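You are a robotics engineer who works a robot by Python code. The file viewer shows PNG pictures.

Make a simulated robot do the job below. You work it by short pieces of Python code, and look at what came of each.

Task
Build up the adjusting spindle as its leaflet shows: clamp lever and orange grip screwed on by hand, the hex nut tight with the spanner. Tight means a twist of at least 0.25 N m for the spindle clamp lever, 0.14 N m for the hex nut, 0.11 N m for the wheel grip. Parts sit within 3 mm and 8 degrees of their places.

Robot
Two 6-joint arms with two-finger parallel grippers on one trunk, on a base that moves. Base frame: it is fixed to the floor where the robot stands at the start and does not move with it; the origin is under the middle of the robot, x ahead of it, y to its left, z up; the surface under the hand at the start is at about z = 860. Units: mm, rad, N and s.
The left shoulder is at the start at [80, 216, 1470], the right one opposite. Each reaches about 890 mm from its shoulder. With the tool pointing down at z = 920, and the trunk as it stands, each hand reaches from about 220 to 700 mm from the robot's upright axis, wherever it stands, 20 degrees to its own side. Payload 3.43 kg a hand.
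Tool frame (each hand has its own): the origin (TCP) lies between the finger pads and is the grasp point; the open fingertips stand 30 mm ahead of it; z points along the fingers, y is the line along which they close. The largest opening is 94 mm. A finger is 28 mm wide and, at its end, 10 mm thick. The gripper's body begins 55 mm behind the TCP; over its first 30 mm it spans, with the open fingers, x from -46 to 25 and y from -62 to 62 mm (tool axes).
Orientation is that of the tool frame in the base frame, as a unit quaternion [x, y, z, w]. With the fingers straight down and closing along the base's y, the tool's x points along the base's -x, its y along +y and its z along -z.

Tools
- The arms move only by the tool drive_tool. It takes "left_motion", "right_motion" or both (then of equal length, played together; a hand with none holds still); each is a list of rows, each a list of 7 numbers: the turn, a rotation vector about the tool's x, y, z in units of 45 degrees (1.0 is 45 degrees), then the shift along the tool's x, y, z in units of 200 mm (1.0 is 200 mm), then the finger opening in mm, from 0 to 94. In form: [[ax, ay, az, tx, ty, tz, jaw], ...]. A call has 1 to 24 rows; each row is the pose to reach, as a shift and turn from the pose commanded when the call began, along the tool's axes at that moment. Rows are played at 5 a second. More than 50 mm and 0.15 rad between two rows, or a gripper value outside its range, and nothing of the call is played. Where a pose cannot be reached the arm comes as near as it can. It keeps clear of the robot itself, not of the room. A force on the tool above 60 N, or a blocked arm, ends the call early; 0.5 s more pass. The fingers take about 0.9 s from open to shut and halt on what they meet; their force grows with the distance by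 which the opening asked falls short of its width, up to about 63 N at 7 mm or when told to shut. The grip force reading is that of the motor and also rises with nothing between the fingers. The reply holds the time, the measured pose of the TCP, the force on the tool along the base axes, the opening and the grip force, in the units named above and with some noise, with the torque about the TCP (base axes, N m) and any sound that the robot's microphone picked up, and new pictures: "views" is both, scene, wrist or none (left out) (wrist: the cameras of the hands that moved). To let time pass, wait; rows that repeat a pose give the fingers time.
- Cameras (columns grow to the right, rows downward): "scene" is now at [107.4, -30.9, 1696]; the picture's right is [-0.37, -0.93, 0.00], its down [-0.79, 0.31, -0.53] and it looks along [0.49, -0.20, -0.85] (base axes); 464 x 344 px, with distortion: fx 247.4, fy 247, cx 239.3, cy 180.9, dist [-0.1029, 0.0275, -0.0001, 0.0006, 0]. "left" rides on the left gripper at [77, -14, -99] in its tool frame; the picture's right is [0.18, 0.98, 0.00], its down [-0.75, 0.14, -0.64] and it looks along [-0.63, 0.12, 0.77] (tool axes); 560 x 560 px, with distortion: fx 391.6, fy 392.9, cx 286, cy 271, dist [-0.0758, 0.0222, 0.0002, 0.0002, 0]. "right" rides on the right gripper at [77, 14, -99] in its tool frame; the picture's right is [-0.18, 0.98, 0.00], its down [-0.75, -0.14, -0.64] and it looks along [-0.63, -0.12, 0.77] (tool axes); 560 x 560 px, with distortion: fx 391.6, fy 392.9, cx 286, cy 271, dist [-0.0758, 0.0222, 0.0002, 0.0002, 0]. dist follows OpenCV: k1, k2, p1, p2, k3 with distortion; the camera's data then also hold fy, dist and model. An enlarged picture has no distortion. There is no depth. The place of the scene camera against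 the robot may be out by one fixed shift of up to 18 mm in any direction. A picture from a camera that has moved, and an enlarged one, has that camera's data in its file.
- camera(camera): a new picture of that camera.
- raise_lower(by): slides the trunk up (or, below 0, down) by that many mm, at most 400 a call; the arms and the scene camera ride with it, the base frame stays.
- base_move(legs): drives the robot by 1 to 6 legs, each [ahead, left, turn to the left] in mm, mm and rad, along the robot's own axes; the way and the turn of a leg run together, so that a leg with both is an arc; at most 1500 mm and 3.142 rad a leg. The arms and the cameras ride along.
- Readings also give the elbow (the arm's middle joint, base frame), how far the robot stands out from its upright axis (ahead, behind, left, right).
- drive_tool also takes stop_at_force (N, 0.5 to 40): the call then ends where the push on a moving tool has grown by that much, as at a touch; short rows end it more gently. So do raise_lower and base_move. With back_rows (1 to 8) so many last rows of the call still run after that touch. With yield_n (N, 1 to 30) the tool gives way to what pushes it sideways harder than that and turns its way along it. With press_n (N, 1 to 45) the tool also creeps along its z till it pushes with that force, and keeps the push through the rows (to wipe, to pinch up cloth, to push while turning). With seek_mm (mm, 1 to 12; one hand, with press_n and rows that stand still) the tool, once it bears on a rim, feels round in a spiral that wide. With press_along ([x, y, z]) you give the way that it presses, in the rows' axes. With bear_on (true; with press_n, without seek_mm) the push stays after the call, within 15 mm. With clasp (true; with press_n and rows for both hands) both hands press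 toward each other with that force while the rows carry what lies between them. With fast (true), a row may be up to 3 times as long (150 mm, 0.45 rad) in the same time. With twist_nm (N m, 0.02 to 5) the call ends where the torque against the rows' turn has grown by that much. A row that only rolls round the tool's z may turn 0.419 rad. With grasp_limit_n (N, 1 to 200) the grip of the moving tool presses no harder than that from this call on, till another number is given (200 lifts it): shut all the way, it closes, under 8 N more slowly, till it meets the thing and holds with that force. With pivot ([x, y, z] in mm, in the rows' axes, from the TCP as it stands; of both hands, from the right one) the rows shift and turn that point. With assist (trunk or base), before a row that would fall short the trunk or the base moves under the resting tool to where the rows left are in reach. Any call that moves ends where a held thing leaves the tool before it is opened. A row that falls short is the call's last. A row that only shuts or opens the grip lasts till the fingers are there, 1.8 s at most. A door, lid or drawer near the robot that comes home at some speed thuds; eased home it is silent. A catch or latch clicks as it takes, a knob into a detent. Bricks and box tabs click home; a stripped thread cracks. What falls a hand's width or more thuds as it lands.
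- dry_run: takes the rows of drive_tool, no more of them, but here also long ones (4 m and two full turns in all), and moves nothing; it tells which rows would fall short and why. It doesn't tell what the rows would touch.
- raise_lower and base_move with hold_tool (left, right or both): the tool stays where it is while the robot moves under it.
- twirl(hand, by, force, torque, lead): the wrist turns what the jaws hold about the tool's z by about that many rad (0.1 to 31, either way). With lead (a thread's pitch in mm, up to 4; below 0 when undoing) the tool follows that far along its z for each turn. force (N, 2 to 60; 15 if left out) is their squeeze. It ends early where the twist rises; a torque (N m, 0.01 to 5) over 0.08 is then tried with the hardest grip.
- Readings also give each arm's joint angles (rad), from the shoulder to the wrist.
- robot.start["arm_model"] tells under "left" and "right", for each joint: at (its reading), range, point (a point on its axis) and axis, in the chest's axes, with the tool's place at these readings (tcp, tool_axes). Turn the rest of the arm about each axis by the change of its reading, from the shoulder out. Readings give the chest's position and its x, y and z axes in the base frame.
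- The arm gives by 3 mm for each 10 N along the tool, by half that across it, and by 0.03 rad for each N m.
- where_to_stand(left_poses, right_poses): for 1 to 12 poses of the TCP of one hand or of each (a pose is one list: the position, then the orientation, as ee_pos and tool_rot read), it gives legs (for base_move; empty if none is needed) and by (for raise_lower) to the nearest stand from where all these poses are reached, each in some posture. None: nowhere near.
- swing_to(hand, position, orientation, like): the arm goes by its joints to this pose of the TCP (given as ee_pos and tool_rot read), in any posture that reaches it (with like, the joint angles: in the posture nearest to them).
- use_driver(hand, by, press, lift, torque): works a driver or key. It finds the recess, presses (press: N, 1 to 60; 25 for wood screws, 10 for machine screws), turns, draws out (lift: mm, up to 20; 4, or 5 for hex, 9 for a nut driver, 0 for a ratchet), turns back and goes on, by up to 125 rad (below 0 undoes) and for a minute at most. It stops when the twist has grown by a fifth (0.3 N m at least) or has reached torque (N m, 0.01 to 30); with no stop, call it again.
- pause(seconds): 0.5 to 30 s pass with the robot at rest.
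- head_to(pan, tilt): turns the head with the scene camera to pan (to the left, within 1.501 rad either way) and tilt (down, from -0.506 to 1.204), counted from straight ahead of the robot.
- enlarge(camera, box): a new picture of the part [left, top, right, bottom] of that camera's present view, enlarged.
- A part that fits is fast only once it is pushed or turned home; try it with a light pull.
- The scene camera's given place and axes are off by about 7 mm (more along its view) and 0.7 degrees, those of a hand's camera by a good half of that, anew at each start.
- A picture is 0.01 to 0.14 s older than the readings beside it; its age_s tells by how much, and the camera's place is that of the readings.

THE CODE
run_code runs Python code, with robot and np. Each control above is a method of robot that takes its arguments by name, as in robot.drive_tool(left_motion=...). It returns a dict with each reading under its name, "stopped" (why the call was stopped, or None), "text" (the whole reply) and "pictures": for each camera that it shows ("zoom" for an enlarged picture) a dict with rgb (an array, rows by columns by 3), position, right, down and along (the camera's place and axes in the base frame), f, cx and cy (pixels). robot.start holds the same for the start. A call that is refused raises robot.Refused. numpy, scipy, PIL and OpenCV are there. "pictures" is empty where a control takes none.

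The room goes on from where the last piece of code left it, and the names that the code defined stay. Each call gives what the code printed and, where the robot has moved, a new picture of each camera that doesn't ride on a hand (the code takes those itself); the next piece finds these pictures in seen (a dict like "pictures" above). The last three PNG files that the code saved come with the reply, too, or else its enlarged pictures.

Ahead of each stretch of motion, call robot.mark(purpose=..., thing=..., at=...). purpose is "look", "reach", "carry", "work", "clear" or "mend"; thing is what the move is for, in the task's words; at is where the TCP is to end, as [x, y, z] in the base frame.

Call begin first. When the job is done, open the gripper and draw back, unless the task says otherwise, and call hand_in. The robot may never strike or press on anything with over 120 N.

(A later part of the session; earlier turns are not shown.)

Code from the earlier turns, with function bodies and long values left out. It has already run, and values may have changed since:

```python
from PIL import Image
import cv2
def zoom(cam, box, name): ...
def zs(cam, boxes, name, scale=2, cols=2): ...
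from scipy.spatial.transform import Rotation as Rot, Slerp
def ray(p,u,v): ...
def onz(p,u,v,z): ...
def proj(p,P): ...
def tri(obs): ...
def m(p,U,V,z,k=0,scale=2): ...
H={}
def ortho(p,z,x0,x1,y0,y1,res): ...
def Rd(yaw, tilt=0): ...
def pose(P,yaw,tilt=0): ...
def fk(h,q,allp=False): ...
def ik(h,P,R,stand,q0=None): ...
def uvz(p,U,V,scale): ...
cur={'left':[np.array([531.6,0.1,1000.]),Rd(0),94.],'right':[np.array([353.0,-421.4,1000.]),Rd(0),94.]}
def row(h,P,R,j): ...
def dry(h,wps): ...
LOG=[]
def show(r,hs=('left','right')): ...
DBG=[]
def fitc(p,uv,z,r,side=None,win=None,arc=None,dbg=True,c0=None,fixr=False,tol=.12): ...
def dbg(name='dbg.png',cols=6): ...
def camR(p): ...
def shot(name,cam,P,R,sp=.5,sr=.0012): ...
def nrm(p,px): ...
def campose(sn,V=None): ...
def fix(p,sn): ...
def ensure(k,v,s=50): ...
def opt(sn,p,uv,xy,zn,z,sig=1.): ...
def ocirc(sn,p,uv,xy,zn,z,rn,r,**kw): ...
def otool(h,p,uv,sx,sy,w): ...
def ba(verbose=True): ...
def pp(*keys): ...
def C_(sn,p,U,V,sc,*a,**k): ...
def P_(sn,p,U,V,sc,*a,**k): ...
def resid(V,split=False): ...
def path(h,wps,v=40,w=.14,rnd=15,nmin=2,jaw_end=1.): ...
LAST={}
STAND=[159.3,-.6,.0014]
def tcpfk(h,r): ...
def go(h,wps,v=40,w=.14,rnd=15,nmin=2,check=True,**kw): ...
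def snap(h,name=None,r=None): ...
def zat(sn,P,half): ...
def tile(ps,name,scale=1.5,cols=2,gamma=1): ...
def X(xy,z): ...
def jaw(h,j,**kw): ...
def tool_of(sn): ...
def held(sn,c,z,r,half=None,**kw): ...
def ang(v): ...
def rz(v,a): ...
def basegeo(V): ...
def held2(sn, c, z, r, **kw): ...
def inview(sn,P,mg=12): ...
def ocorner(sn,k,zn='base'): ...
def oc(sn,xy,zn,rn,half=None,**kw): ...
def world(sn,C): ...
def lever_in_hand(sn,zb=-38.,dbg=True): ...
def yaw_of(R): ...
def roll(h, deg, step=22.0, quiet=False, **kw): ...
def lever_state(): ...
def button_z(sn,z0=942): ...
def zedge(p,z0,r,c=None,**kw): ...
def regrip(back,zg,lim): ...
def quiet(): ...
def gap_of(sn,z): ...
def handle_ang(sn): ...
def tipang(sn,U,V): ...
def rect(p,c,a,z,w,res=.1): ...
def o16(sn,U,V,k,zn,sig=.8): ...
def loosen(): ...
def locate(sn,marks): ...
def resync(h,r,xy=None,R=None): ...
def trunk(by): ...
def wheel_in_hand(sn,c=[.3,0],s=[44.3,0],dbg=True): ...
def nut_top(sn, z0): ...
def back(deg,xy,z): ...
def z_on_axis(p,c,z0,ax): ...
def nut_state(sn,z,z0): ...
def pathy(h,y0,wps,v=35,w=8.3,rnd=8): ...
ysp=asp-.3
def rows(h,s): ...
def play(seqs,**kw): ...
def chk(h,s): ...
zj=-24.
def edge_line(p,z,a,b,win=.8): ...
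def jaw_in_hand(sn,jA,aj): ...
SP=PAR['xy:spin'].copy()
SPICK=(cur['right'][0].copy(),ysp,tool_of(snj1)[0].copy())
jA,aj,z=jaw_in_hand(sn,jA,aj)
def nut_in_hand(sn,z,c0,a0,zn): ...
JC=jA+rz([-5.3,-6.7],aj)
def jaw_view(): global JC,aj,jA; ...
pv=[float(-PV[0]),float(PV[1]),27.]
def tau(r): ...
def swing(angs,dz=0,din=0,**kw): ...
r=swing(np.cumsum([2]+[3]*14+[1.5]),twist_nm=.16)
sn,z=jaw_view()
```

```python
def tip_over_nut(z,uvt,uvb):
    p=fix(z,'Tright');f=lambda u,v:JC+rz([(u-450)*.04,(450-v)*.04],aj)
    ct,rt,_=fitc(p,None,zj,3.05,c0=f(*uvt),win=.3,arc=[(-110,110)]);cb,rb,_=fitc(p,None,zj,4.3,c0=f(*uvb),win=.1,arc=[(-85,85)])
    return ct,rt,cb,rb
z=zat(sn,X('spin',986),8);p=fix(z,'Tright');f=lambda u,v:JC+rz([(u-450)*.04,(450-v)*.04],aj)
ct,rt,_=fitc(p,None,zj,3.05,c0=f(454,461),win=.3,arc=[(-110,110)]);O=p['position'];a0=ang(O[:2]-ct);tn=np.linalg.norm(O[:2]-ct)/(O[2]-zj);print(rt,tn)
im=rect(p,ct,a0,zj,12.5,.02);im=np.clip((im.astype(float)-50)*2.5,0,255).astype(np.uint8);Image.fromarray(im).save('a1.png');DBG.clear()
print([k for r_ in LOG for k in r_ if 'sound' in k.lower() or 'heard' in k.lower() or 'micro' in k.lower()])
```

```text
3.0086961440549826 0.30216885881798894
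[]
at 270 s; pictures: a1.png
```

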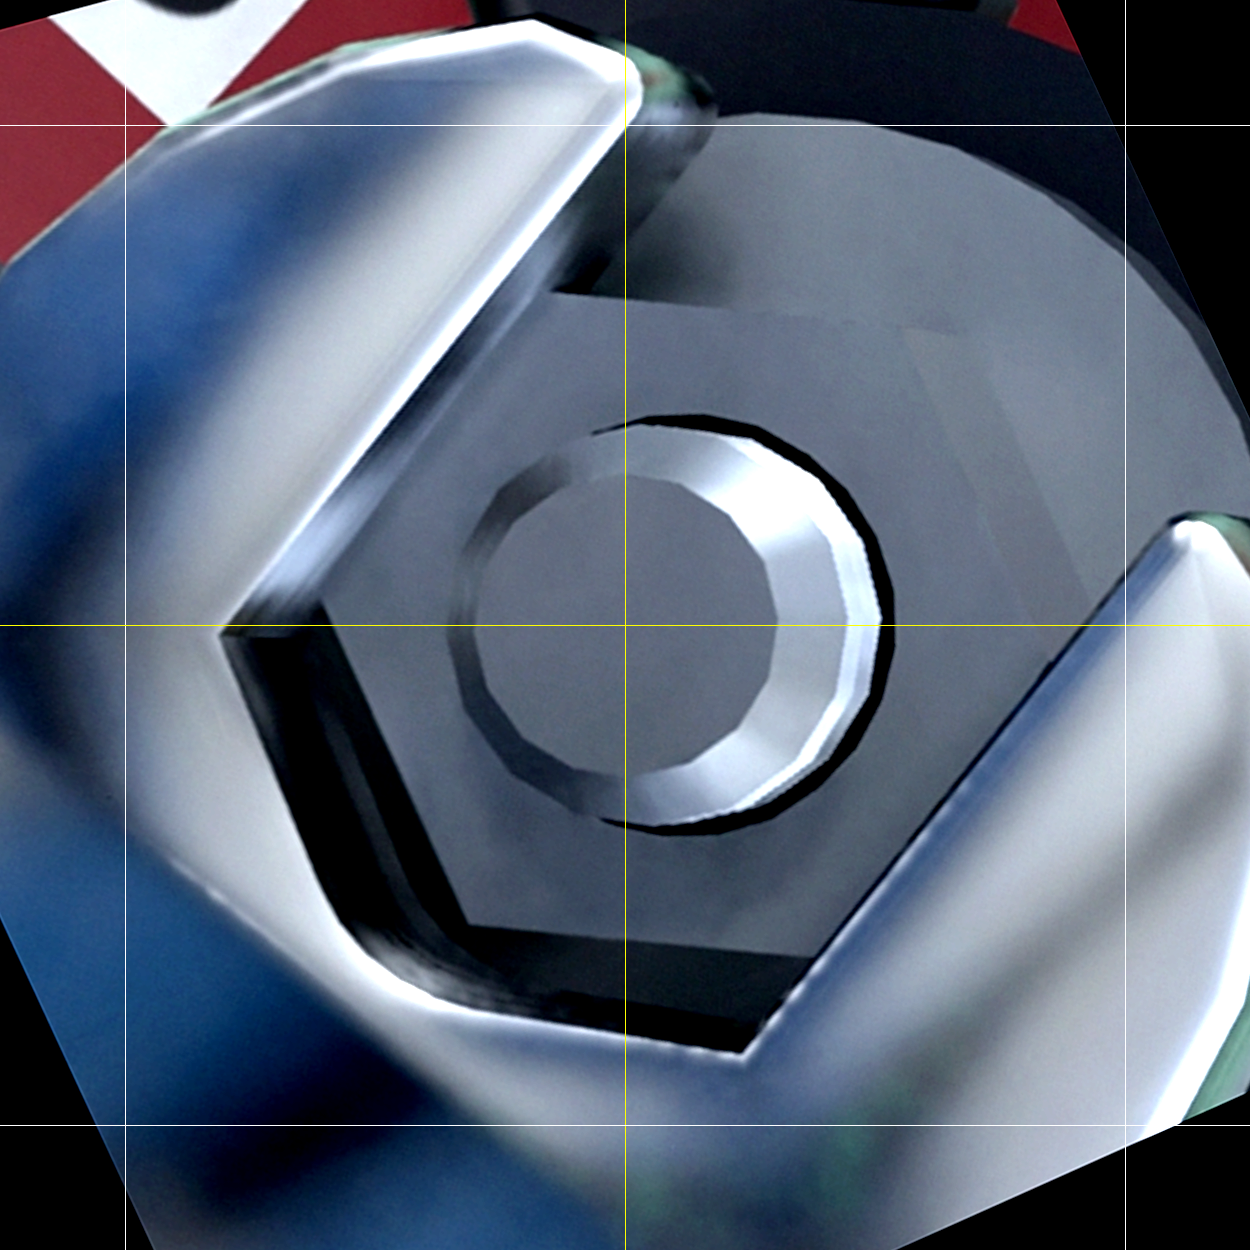

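```python
r=swing(np.cumsum([2]+[3]*10+[1.5]),din=.4,twist_nm=.16)
sn,z=jaw_view();print(tcpfk('right',r)[0])
```

```text
t 273.5 stopped: None
  right [505.5, -203.6, 1010.2] rpy [   0.      0.   -143.17] F [1.6, -0.4, -1.8] M [-0.04, 0.02, 0.01] w 13.5 g 50.9 q [-0.045, -0.229, 0.0, 2.136, 0.002, -1.908, 2.545]
  {"right joints allow a turn about the tool's z of": [0.349, -5.411], 'chest position': [157.7, 0.4, 1507.8]}
  torque about the nut 0.076 yaw -143.1
[ 504.73 -203.32 1010.76]
at 274 s; pictures: scene, a1.png
```

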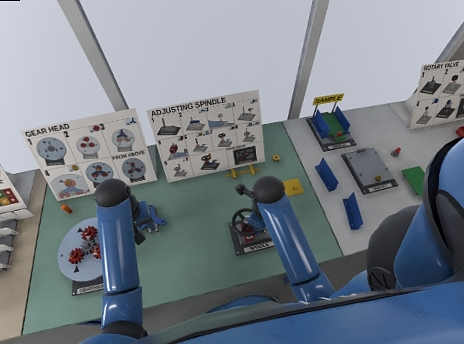

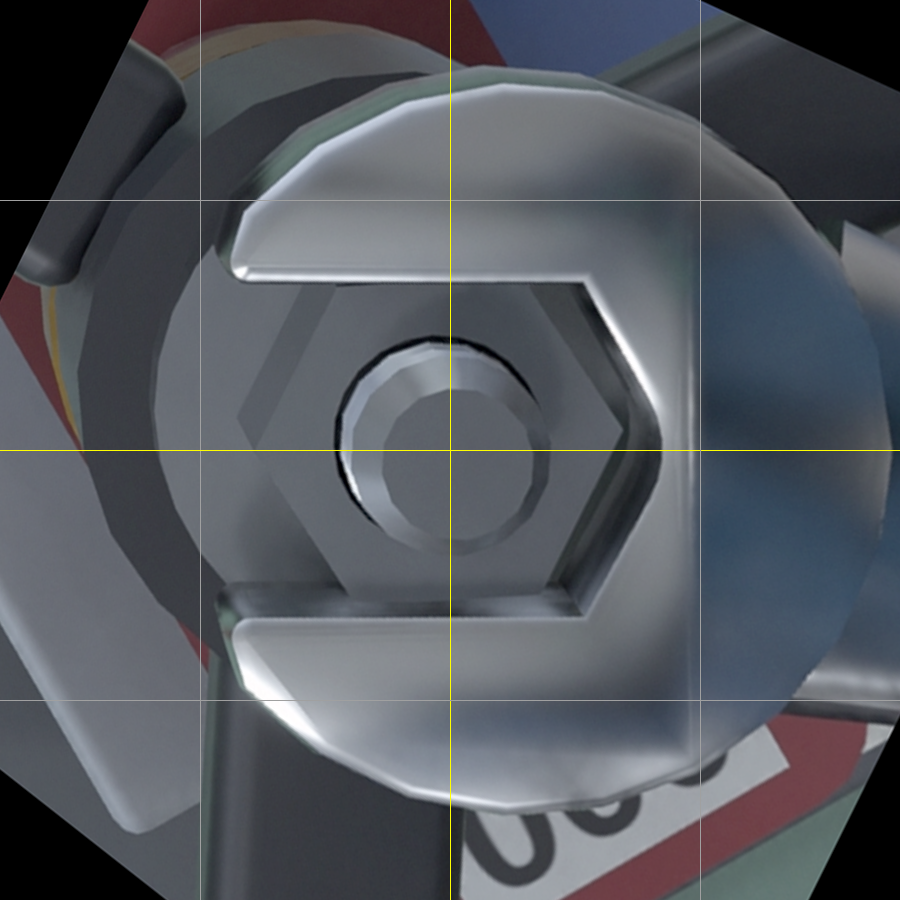

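```python
r=swing([2,4.5,6.5,7.5],twist_nm=.25)
with quiet(): t=tau(r)
for i in range(3):
    if r['stopped'] or t>.24 or r['right_joint angles'][6]>2.89: break
    r=swing([2,3.5,4.5],twist_nm=.25)
    with quiet(): t=tau(r)
sn,z=jaw_view()
```

```text
t 274.5 stopped: None
  right [502.0, -198.8, 1011.3] rpy [  -0.03   -0.11 -150.45] F [1.8, -0.3, -1.8] M [0.01, -0.04, 0.06] w 13.5 g 50.7 q [-0.068, -0.237, 0.0, 2.143, 0.0, -1.909, 2.693]
  {"right joints allow a turn about the tool's z of": [0.175, -5.585], 'chest position': [157.6, 0.0, 1507.8]}
  torque about the nut 0.121 yaw -150.3
t 275.3 stopped: None
  right [499.0, -193.1, 1010.4] rpy [  -0.17    0.27 -155.18] F [-0.1, -1.8, -0.6] M [-0.09, -0.03, 0.05] w 13.5 g 50.6 q [-0.079, -0.244, 0.0, 2.149, 0.003, -1.901, 2.791]
  {"right joints allow a turn about the tool's z of": [0.175, -5.76], 'chest position': [157.5, -0.8, 1506.4]}
  torque about the nut 0.127 yaw -155.2
t 276.3 stopped: None
  right [497.9, -191.0, 1011.1] rpy [  -0.01    0.58 -159.72] F [1.0, -2.2, 0.5] M [0.07, -0.08, 0.03] w 13.5 g 50.5 q [-0.091, -0.253, 0.0, 2.155, 0.003, -1.895, 2.88]
  {"right joints allow a turn about the tool's z of": [0.0, -5.76], 'chest position': [158.0, -0.7, 1506.3]}
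  torque about the nut 0.151 yaw -159.7
t 277.3 stopped: None
  right [495.6, -186.7, 1009.7] rpy [  -0.14   -0.21 -164.37] F [1.7, -1.8, -0.9] M [-0.09, -0.06, 0.07] w 13.5 g 50.2 q [-0.11, -0.248, 0.0, 2.152, 0.0, -1.906, 2.979]
  {"right joints allow a turn about the tool's z of": [0.0, -5.934], 'chest position': [157.7, -0.6, 1506.3]}
  torque about the nut 0.182 yaw -164.3
at 277 s; pictures: scene, a1.png
```

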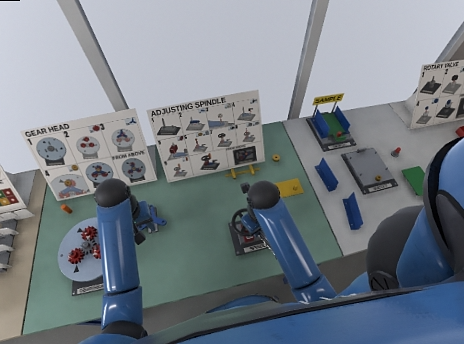

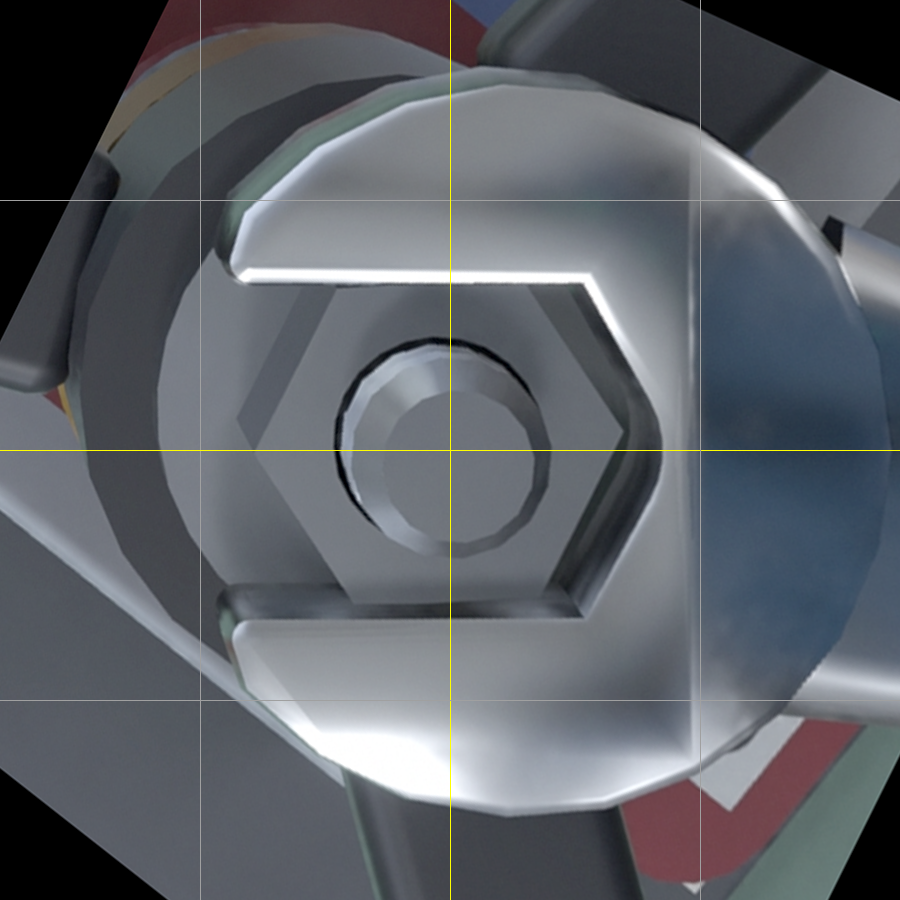

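```python
y0=yaw_of(cur['right'][1]);P0=cur['right'][0];NC=P0[:2]+rz(JC+rz([-.2,0],aj),y0);print(y0,NC,P0)
def at_nut(y,out,z): return (np.r_[NC+rz([out,0],y+aj)-rz(JC,y),z],Rd(y),0)
ya=y0+3.4;z0=P0[2]
seq=[at_nut(ya-1,.2,z0),at_nut(ya,1.5,z0),at_nut(ya,6,z0),at_nut(ya,12,z0+.5),at_nut(ya+3,17,z0+1)]
seq+=[at_nut(ya+3+8*k,19,z0+1) for k in range(1,14)]+[at_nut(ya+113.5,18,z0),at_nut(ya+118,16.5,z0-.6),at_nut(ya+120,15,z0-.8),at_nut(ya+120,14.5,z0-.8)]
chk('right',seq);r=play({'right':seq})
sn=snap('right');jA,aj,_=jaw_in_hand(sn,jA,aj);JC=jA+rz([-5.3,-6.7],aj);z=zat(sn,world(sn,[*(JC+rz([-9,0],aj)),zj]),22)
im=rect(fix(z,'Tright'),JC+rz([-10,0],aj),aj,zj,18,.036);Image.fromarray(np.clip((im.astype(float)-40)*1.8,0,255).astype(np.uint8)).save('a1.png')
```

```text
-164.22116297778797 [ 542.85 -170.36] [ 495.21 -186.61 1011.3 ]
t 281.8 stopped: None
  right [596.5, -207.6, 1009.9] rpy [  0.28   0.23 -40.75] F [-0.6, 0.2, -0.7] M [0.02, -0.02, -0.03] w 13.5 g 50.2 q [-0.017, 0.019, 0.0, 1.885, 0.007, -1.902, 0.733]
  {"right joints allow a turn about the tool's z of": [2.269, -3.665], 'chest position': [157.8, -0.6, 1506.3], 'right_cmd': array([ 595.57, -207.28, 1010.5 ])}
  fk [ 595.84 -208.06 1009.56]
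jaw corner [-46.77   5.26] dir 15.31
at 282 s; pictures: scene, a1.png
```

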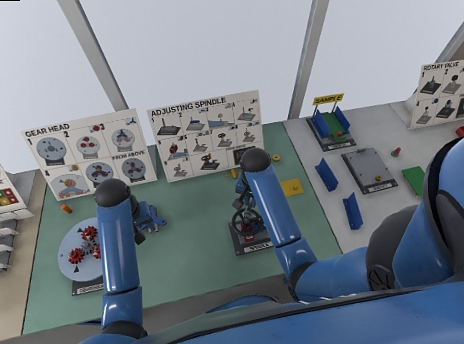

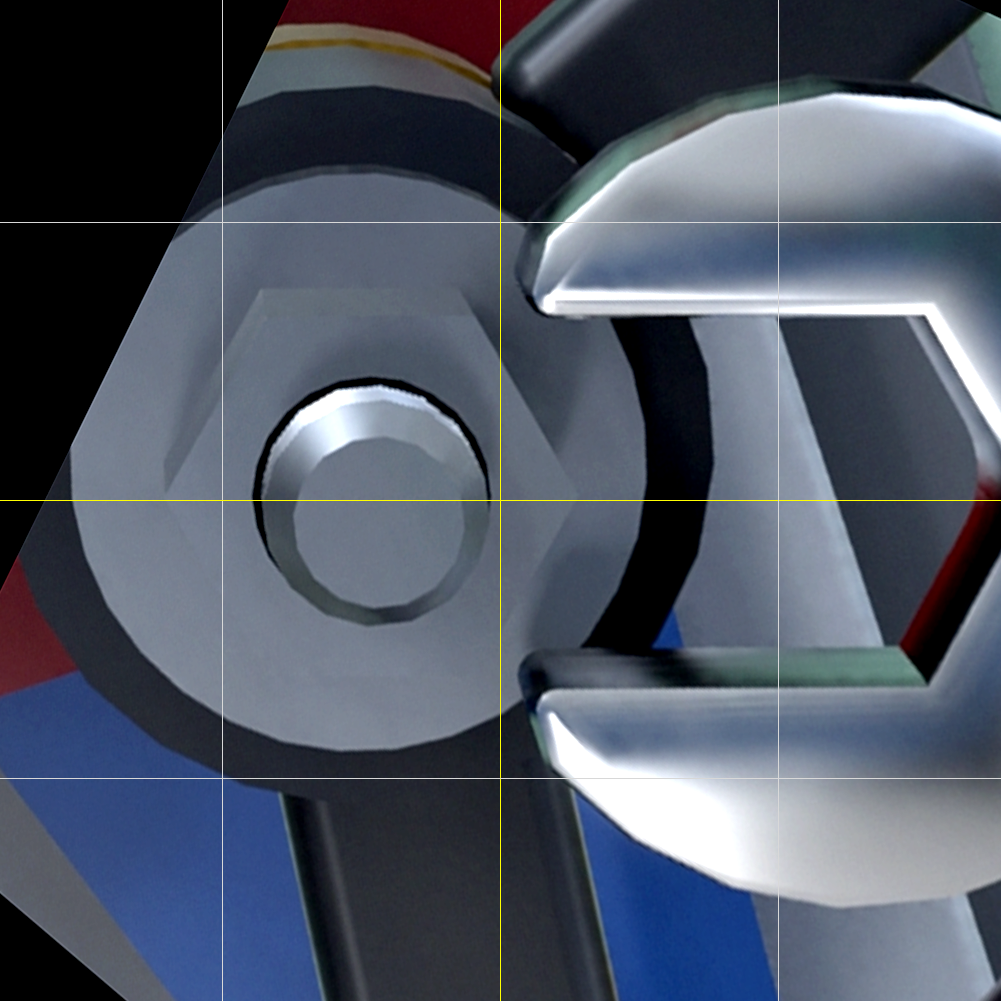

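```python
P0=cur['right'][0].copy();Rj=cur['right'][1];adir=yaw_of(Rj)+aj
seq=[(P0+np.r_[rz([-a,0],adir),0],Rj,0) for a in (.8,1.8,2.8,4,5.5,7.5,10,12.5,14,14.7)]
r=play({'right':seq},stop_at_force=5)
if not r['stopped']:
    tau(r);r=swing([2,4.5,7,9.5,12,13.5],twist_nm=.36)
sn,z=jaw_view()
```

```text
t 284.1 stopped: None
  right [582.8, -201.0, 1009.7] rpy [  0.17   0.19 -40.96] F [-0.5, -0.7, -0.6] M [-0.01, 0.0, 0.04] w 13.5 g 50.3 q [-0.038, -0.014, 0.0, 1.925, 0.005, -1.909, 0.754]
  {"right joints allow a turn about the tool's z of": [2.094, -3.665], 'chest position': [157.9, -0.4, 1506.3], 'right_cmd': array([ 582.3 , -200.95, 1010.5 ])}
  fk [ 583.18 -201.46 1010.49]
  torque about the nut -0.003 yaw -40.8
t 286.1 stopped: None
  right [574.3, -209.2, 1010.5] rpy [ -0.1   -0.05 -54.36] F [0.9, 0.1, -1.6] M [-0.09, 0.0, 0.12] w 13.5 g 50.5 q [-0.016, -0.037, 0.0, 1.948, 0.0, -1.911, 0.967]
  {"right joints allow a turn about the tool's z of": [1.92, -3.84], 'chest position': [158.0, -0.6, 1506.3]}
  torque about the nut 0.158 yaw -54.4
at 286 s; pictures: scene, a1.png
```

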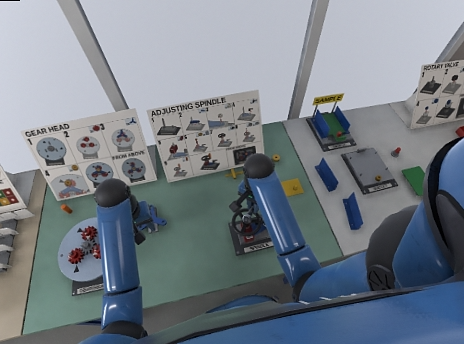

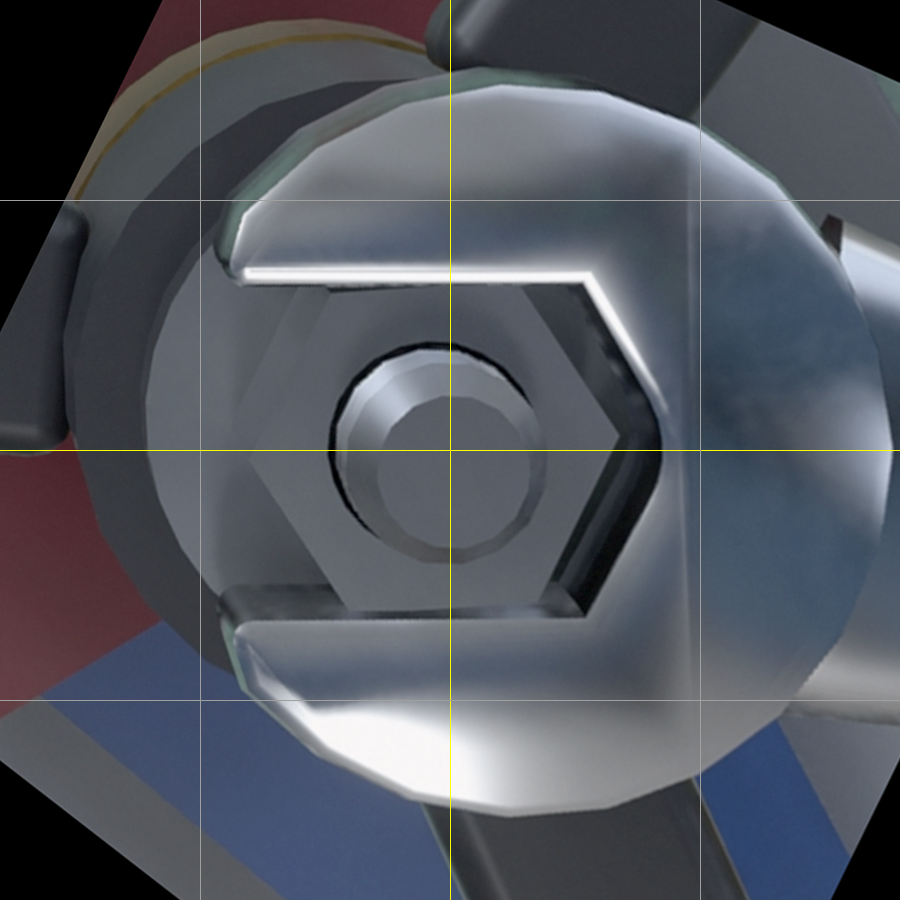

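```python
import inspect
r=robot.pause(seconds=1.0);show(r,('right',));tau(r);print(r['text'])
sn,z=jaw_view()
Image.fromarray(H[sn]['rgb']).save('a2.png') if isinstance(H[sn],dict) and 'rgb' in H[sn] else print(type(H[sn]), H[sn].keys() if isinstance(H[sn],dict) else H[sn])
```

```text
t 287.1 stopped: None
  right [574.2, -209.3, 1010.4] rpy [ -0.05   0.1  -54.51] F [0.3, -0.3, -1.5] M [-0.09, 0.0, 0.08] w 13.5 g 50.4 q [-0.016, -0.037, 0.0, 1.95, 0.0, -1.911, 0.969]
  {'left_mean force': [0.13, 0.16, 0.2], 'right_mean force': [0.7, -0.33, -1.65], 'chest position': [158.9, 0.7, 1508.1]}
  torque about the nut 0.097 yaw -54.5
time_s: 287.1
left_ee_pos: [619.7, 140.1, 1031.6]
left_tool_rot: [0.001, 1.0, -0.001, 0.001]
left_contact_force: [0.7, -0.2, 0.0]
left_mean force: [0.13, 0.16, 0.2]
left_moment: [0.01, 0.01, -0.02]
left_width: 39.8
left_grip_force: 0.1
left_joint angles: [-0.195, 0.115, 0.0, 1.841, 0.0, -1.955, 0.19]
left_elbow: [318.4, 201.0, 1152.5]
right_ee_pos: [574.2, -209.3, 1010.4]
right_tool_rot: [0.458, 0.889, 0.0, -0.001]
right_contact_force: [0.3, -0.3, -1.5]
right_mean force: [0.7, -0.33, -1.65]
right_moment: [-0.09, 0.0, 0.08]
right_width: 13.5
right_grip_force: 50.4
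right_joint angles: [-0.016, -0.037, 0.0, 1.95, 0.0, -1.911, 0.969]
right_elbow: [266.2, -215.4, 1146.1]
trunk travel left (down, up): [-839.0, 1.0]
robot x, y, heading: [160.7, -1.4, 0.001]
stands out: [506.0, 346.0, 306.0, 305.0]
chest position: [158.9, 0.7, 1508.1]
chest axes: [[1.0, 0.0015, -0.0004], [-0.0015, 1.0, 0.0001], [0.0004, -0.0001, 1.0]]
head pan, tilt: [-0.38, 1.009]
at 287 s; pictures: scene, a1.png, a2.png
```

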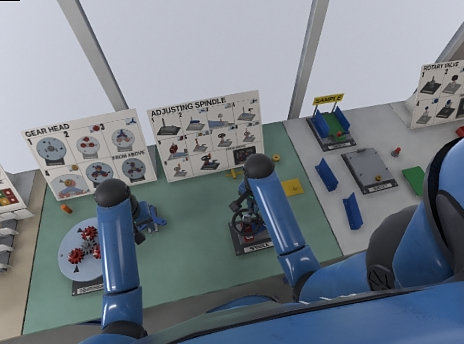

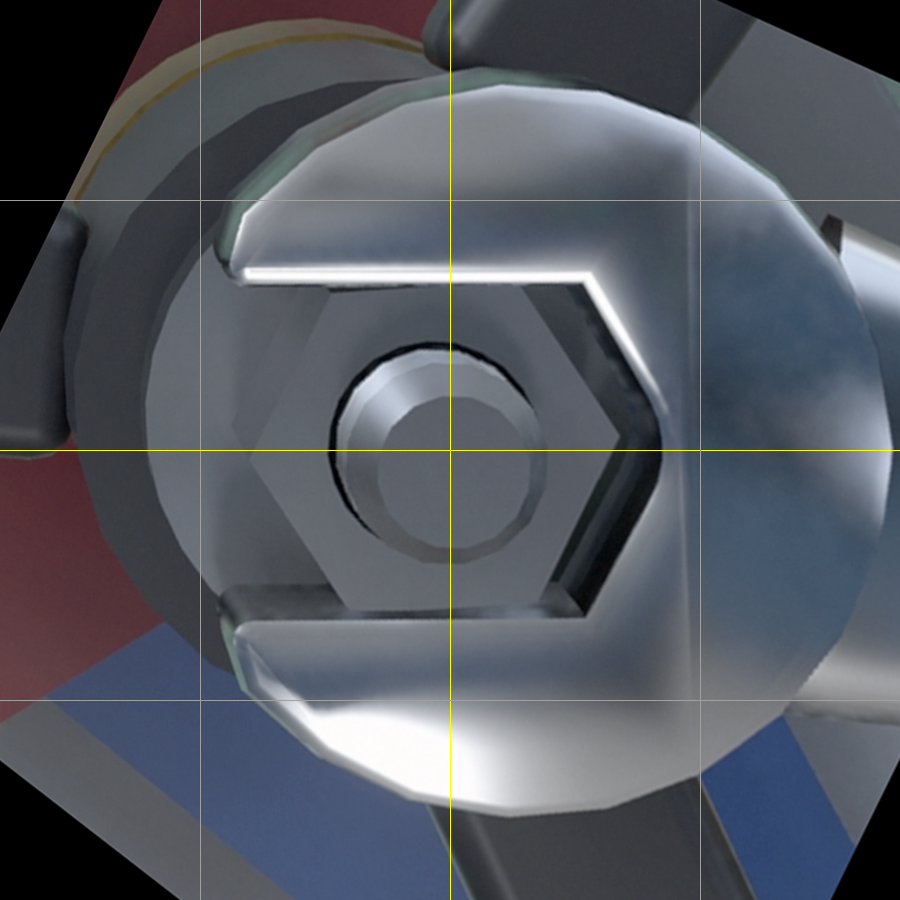

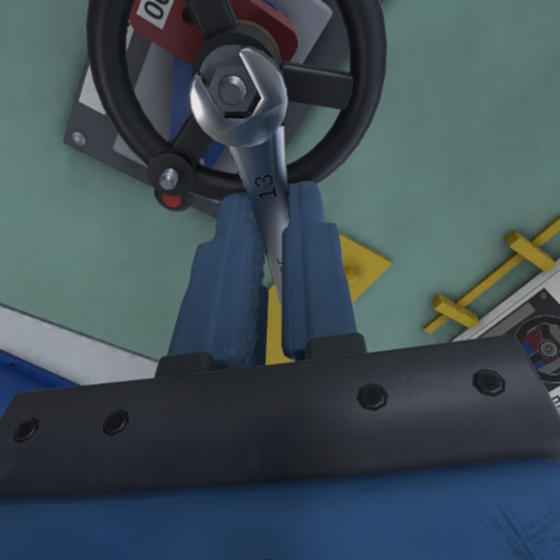

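```python
robot.mark(purpose='work',thing='hex nut (spanner)',at=[560,-217,1011.5])
r=swing([1.5,4,6.5,9,11.5,14,16,17.5,18],dz=1.0,twist_nm=0.2)
print(r['text'])
sn,z=jaw_view();Image.fromarray(H[sn]['rgb']).save('a2.png')
```

```text
t 289.3 stopped: stopped in row 6 (right hand): the torque grew by the amount asked; the commanded pose is now the measured one
  right [566.7, -213.8, 1010.4] rpy [ -0.01  -0.41 -65.09] F [-0.2, -1.1, -0.7] M [-0.02, 0.0, 0.07] w 13.5 g 50.4 q [-0.002, -0.058, 0.0, 1.974, -0.003, -1.911, 1.136]
  {"right joints allow a turn about the tool's z of": [1.745, -4.014], 'chest position': [158.5, 1.1, 1508.2], 'stopped in row 6 (right hand)': 'the torque grew by the amount asked; the commanded pose is now the measured one'}
  torque about the nut 0.036 yaw -65.0
time_s: 289.3
left_ee_pos: [619.5, 140.3, 1031.7]
left_tool_rot: [0.001, 1.0, -0.001, 0.001]
left_contact_force: [0.3, -0.1, 0.2]
left_moment: [-0.04, 0.02, -0.01]
left_width: 39.8
left_grip_force: 0.0
left_joint angles: [-0.195, 0.115, 0.0, 1.841, 0.0, -1.955, 0.19]
left_elbow: [318.4, 201.0, 1152.5]
right_ee_pos: [566.7, -213.8, 1010.4]
right_tool_rot: [0.538, 0.843, -0.002, 0.003]
right_contact_force: [-0.2, -1.1, -0.7]
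right_moment: [-0.02, 0.0, 0.07]
right_width: 13.5
right_grip_force: 50.4
right_joint angles: [-0.002, -0.058, 0.0, 1.974, -0.003, -1.911, 1.136]
right_elbow: [256.5, -216.7, 1145.5]
right joints allow a turn about the tool's z of: [1.745, -4.014]
trunk travel left (down, up): [-839.0, 1.0]
robot x, y, heading: [160.7, -1.4, 0.001]
stands out: [506.0, 346.0, 306.0, 305.0]
chest position: [158.5, 1.1, 1508.2]
chest axes: [[1.0, 0.0015, -0.0001], [-0.0015, 1.0, -0.0002], [0.0001, 0.0002, 1.0]]
head pan, tilt: [-0.38, 1.009]
stopped in row 6 (right hand): the torque grew by the amount asked; the commanded pose is now the measured one
at 289 s; pictures: scene, a1.png, a2.png
```

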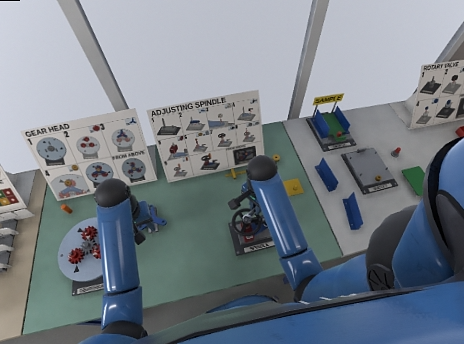

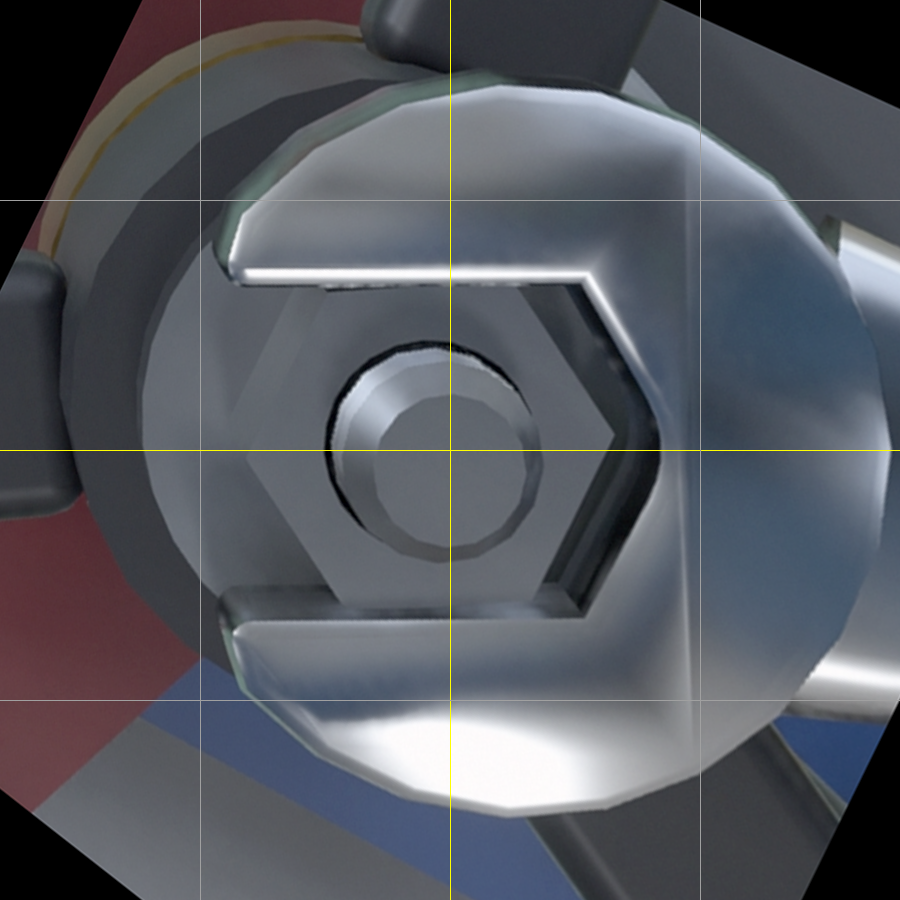

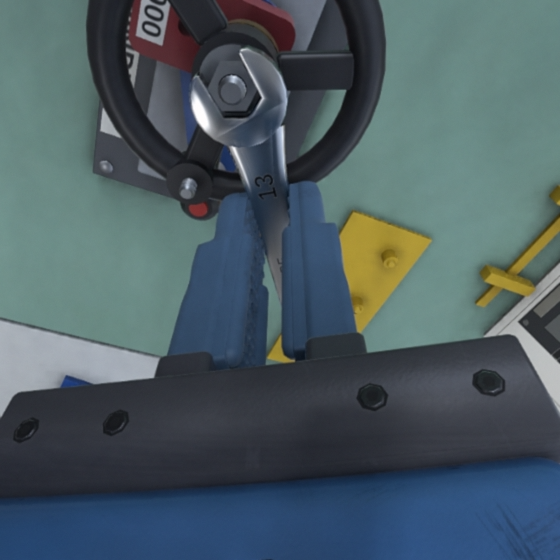

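```python
robot.mark(purpose='work',thing='hex nut (spanner)',at=[564,-215,1011])
r=swing([1.2,2.4,3.4],dz=0.3,twist_nm=0.33)
print(r['text'])
sn,z=jaw_view()
```

```text
t 290.2 stopped: None
  right [565.7, -215.3, 1011.6] rpy [  0.32  -0.06 -67.98] F [2.1, -1.2, 0.8] M [0.03, 0.01, 0.1] w 13.5 g 50.9 q [0.003, -0.066, 0.0, 1.983, 0.0, -1.911, 1.185]
  {"right joints allow a turn about the tool's z of": [1.745, -4.189], 'chest position': [159.0, 0.5, 1508.1]}
  torque about the nut 0.17 yaw -68.0
time_s: 290.2
left_ee_pos: [619.8, 140.0, 1031.5]
left_tool_rot: [0.001, 1.0, -0.001, 0.001]
left_contact_force: [0.4, -0.3, 0.8]
left_moment: [-0.01, -0.01, -0.03]
left_width: 39.8
left_grip_force: 0.1
left_joint angles: [-0.195, 0.115, 0.0, 1.841, 0.0, -1.955, 0.19]
left_elbow: [318.4, 201.0, 1152.5]
right_ee_pos: [565.7, -215.3, 1011.6]
right_tool_rot: [0.559, 0.829, 0.002, 0.002]
right_contact_force: [2.1, -1.2, 0.8]
right_moment: [0.03, 0.01, 0.1]
right_width: 13.5
right_grip_force: 50.9
right_joint angles: [0.003, -0.066, 0.0, 1.983, 0.0, -1.911, 1.185]
right_elbow: [254.1, -216.3, 1143.7]
right joints allow a turn about the tool's z of: [1.745, -4.189]
trunk travel left (down, up): [-839.0, 1.0]
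robot x, y, heading: [160.8, -1.4, 0.001]
stands out: [506.0, 345.0, 306.0, 305.0]
chest position: [159.0, 0.5, 1508.1]
chest axes: [[1.0, 0.0016, -0.0004], [-0.0016, 1.0, 0.0002], [0.0004, -0.0002, 1.0]]
head pan, tilt: [-0.38, 1.009]
at 290 s; pictures: scene, a1.png
```

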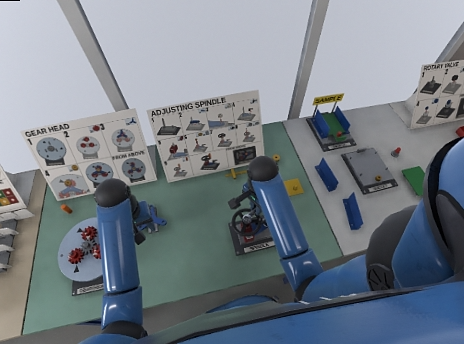

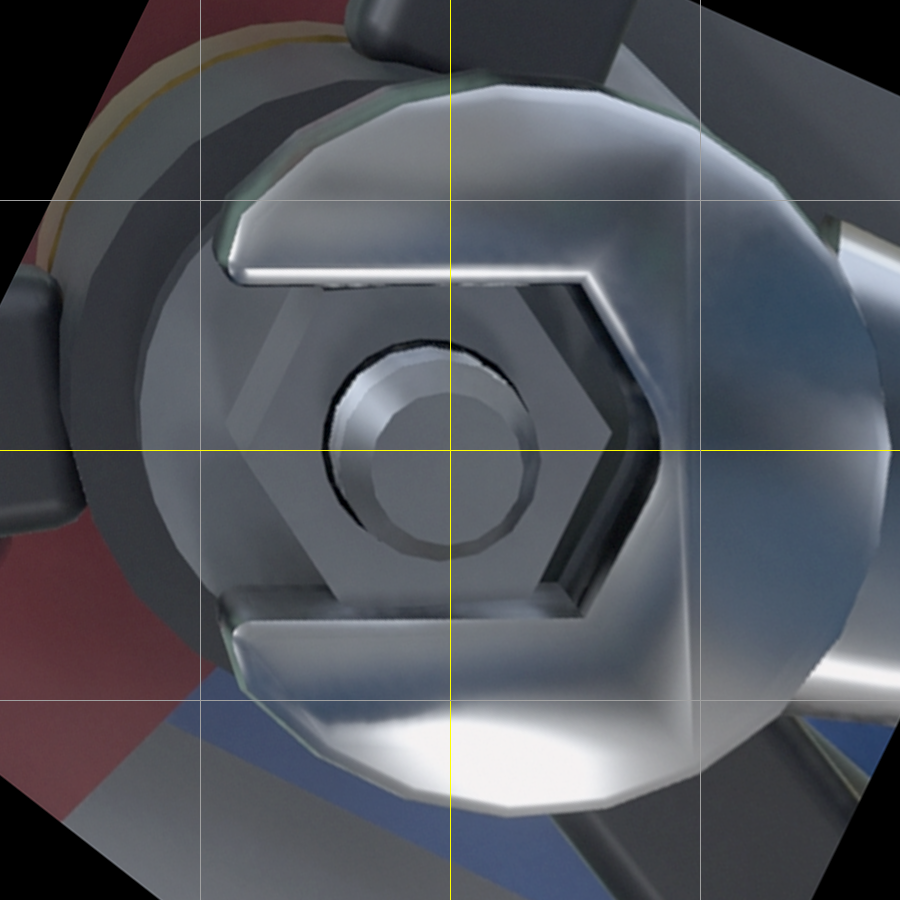

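```python
T=[]
for i in range(4):
    r=robot.pause(seconds=0.5);T.append(tau(r));print(r['right_moment'],r['right_mean force'],r['left_moment'],r['left_mean force'])
print(np.mean(T))
c=robot.camera(camera='right');print([k for k in c.keys()]);print(c['text'])
```

```text
torque about the nut 0.121 yaw -68.1
[0.01, 0.06, 0.01] [2.73, -0.62, 0.92] [-0.01, 0.0, -0.01] [0.35, 0.07, -0.02]
  torque about the nut 0.146 yaw -68.1
[-0.02, 0.0, 0.03] [2.9, -0.72, 0.91] [0.01, 0.03, 0.0] [0.12, -0.04, 0.12]
  torque about the nut 0.118 yaw -68.1
[0.03, 0.03, 0.02] [2.71, -1.17, 0.6] [0.0, -0.01, 0.01] [-0.07, -0.14, -0.16]
  torque about the nut 0.168 yaw -68.1
[0.0, 0.04, 0.06] [2.89, -1.11, 0.87] [0.01, -0.02, -0.02] [-0.02, -0.16, -0.04]
0.13825625837973166
['stopped', 'text', 'taken', 'pictures']
taken
at 292 s; pictures: scene
```

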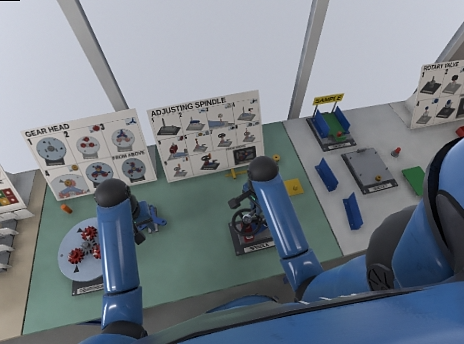

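```python
robot.mark(purpose='work',thing='hex nut (spanner)',at=[553,-220,1011])
r=swing([1.5,4,6.5,9,11.2,13,14],twist_nm=0.35)
print([l for l in r['text'].split('\n') if 'sound' in l.lower() or 'crack' in l.lower()])
T=[tau(r)]
for i in range(2):
    r=robot.pause(seconds=0.5);T.append(tau(r));print(r['right_moment'],r['right_mean force'])
print(np.mean(T))
sn,z=jaw_view();Image.fromarray(H[sn]['rgb']).save('a2.png')
```

```text
t 294.0 stopped: None
  right [553.7, -221.4, 1010.4] rpy [  0.31  -0.18 -82.14] F [3.4, 0.3, -1.4] M [-0.07, 0.04, 0.09] w 13.5 g 50.2 q [0.014, -0.099, 0.0, 2.018, -0.003, -1.909, 1.421]
  {"right joints allow a turn about the tool's z of": [1.571, -4.363], 'chest position': [159.3, 0.9, 1508.1]}
  torque about the nut 0.259 yaw -82.2
[]
  torque about the nut 0.259 yaw -82.2
  torque about the nut 0.226 yaw -82.2
[0.0, -0.01, 0.11] [2.43, -0.31, -0.76]
  torque about the nut 0.148 yaw -82.2
[-0.07, -0.17, 0.05] [2.07, -0.38, -1.59]
0.21100465494749
at 295 s; pictures: scene, a1.png, a2.png
```

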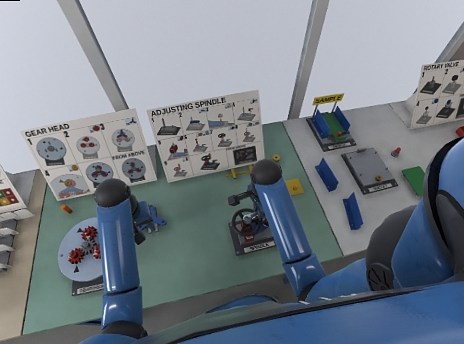

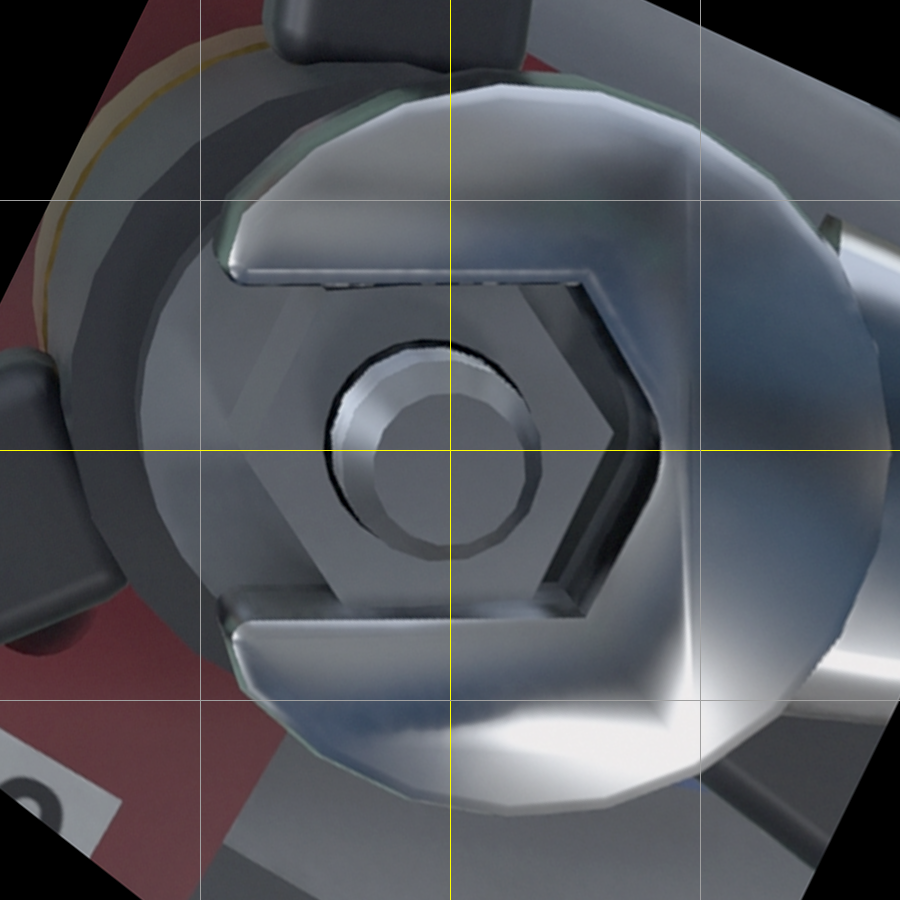

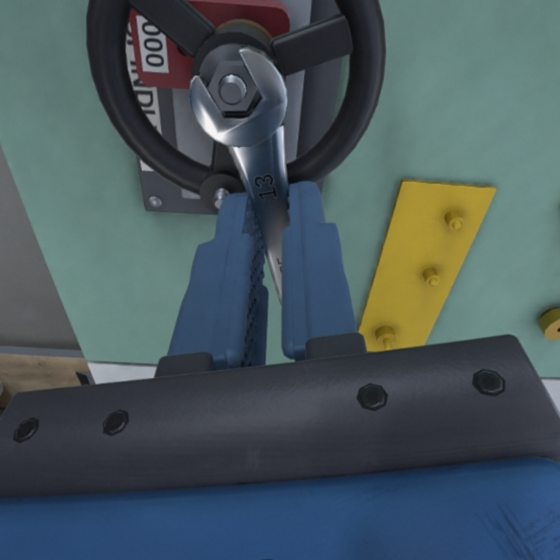

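```python
robot.mark(purpose='work',thing='hex nut (spanner)',at=[546,-221,1011])
r=swing([1.5,3.8,6,7.4,8],dz=.5,twist_nm=0.3)
print([l for l in r['text'].split('\n') if 'sound' in l.lower() or 'crack' in l.lower()])
sn,z=jaw_view();Image.fromarray(H[sn]['rgb']).save('a2.png')
print(cur['right'][0],yaw_of(cur['right'][1]),tcpfk('right',r)[0])
```

```text
t 297.3 stopped: None
  right [545.4, -220.4, 1009.9] rpy [  0.32  -0.16 -90.  ] F [0.6, -1.4, -1.3] M [-0.1, -0.02, 0.22] w 13.5 g 50.8 q [0.017, -0.117, 0.0, 2.033, -0.002, -1.911, 1.553]
  {"right joints allow a turn about the tool's z of": [1.396, -4.538], 'chest position': [158.9, 0.5, 1508.1]}
  torque about the nut 0.246 yaw -89.9
[]
[ 546.6  -221.23 1011.7 ] -90.3509674865692 [ 546.25 -221.17 1010.68]
at 297 s; pictures: scene, a1.png, a2.png
```

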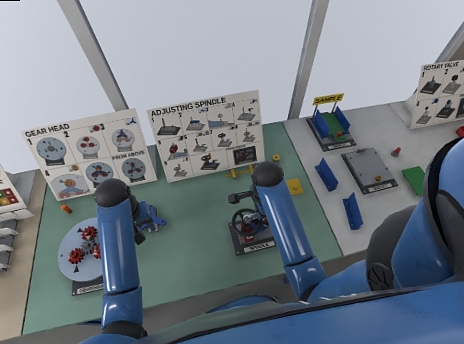

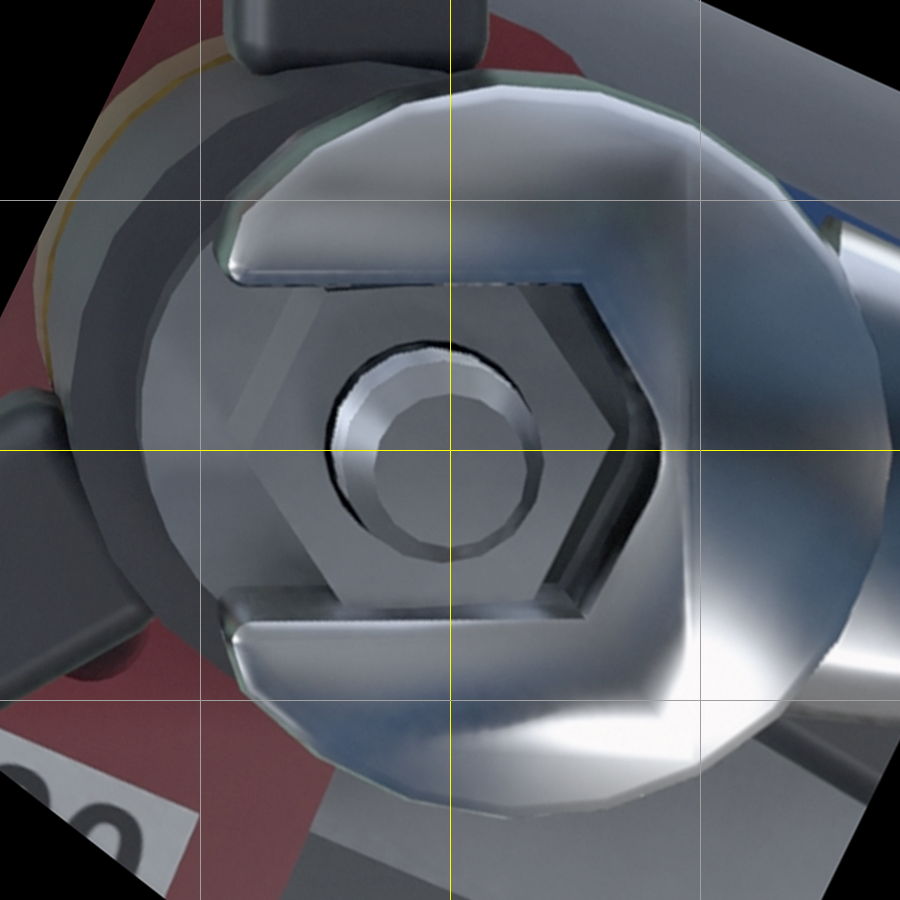

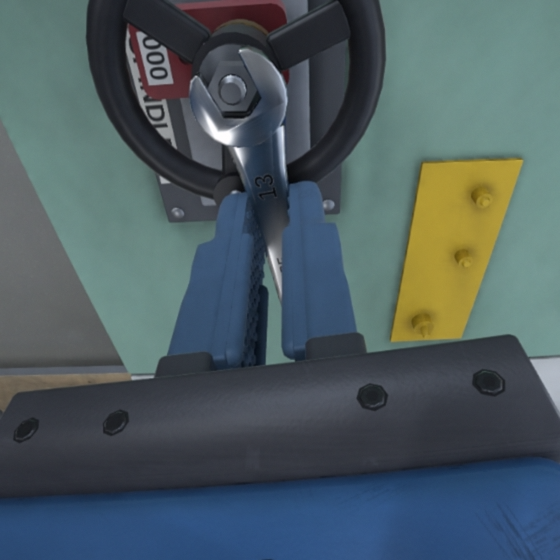

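```python
P0=cur['right'][0].copy();y0=yaw_of(cur['right'][1])
NC=P0[:2]+rz(JC+rz([-.2,0],aj),y0);print(NC)
Pa=at_nut(y0+3.2,0,1012.2)[0];Pb=at_nut(y0+3.2,8,1030)[0]
Ps=SPICK[0].copy()
print(Pa,Pb,Ps)
st=(*STAND,1507.)
for P,y in [(Pb,y0+3),([650,-300,1020],0),([735,-350,960],80),(Ps,ysp)]:
    print(ik('right',P,Rd(y),st))
print(dry('right',[(np.array([650,-300,1020.]),Rd(0)),(Ps,Rd(ysp))]))
sn=snap('scene');zs('scene',[[215,135,325,245]],'a1.png')
```

```text
[ 544.25 -170.91]
[ 549.35 -220.83 1012.2 ] [ 551.84 -228.43 1030.  ] [ 747.22 -356.07  891.  ]
(array([ 0.04, -0.08,  0.  ,  2.06,  0.  , -1.98,  1.48]), np.float64(3.35717990635005e-13))
(array([ 0.2 ,  0.19,  0.  ,  1.7 ,  0.  , -1.9 , -0.2 ]), np.float64(1.511430272694899e-10))
(array([ 0.27,  0.47,  0.  ,  1.11,  0.  , -1.58, -1.66]), np.float64(3.723091888502779e-13))
(array([ 0.27,  0.61,  0.  ,  0.65,  0.  , -1.25, -1.9 ]), np.float64(1.539787046740838e-12))
right hand would fall short: row 2 (row 2: joint 6 at its end (1 is at the shoulder); short by 50.0 mm and 1.396 rad; another posture of the arm reaches the last pose; with assist the robot looks for a place from which the rows are in reach)
at 297 s; pictures: scene, a1.png
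```

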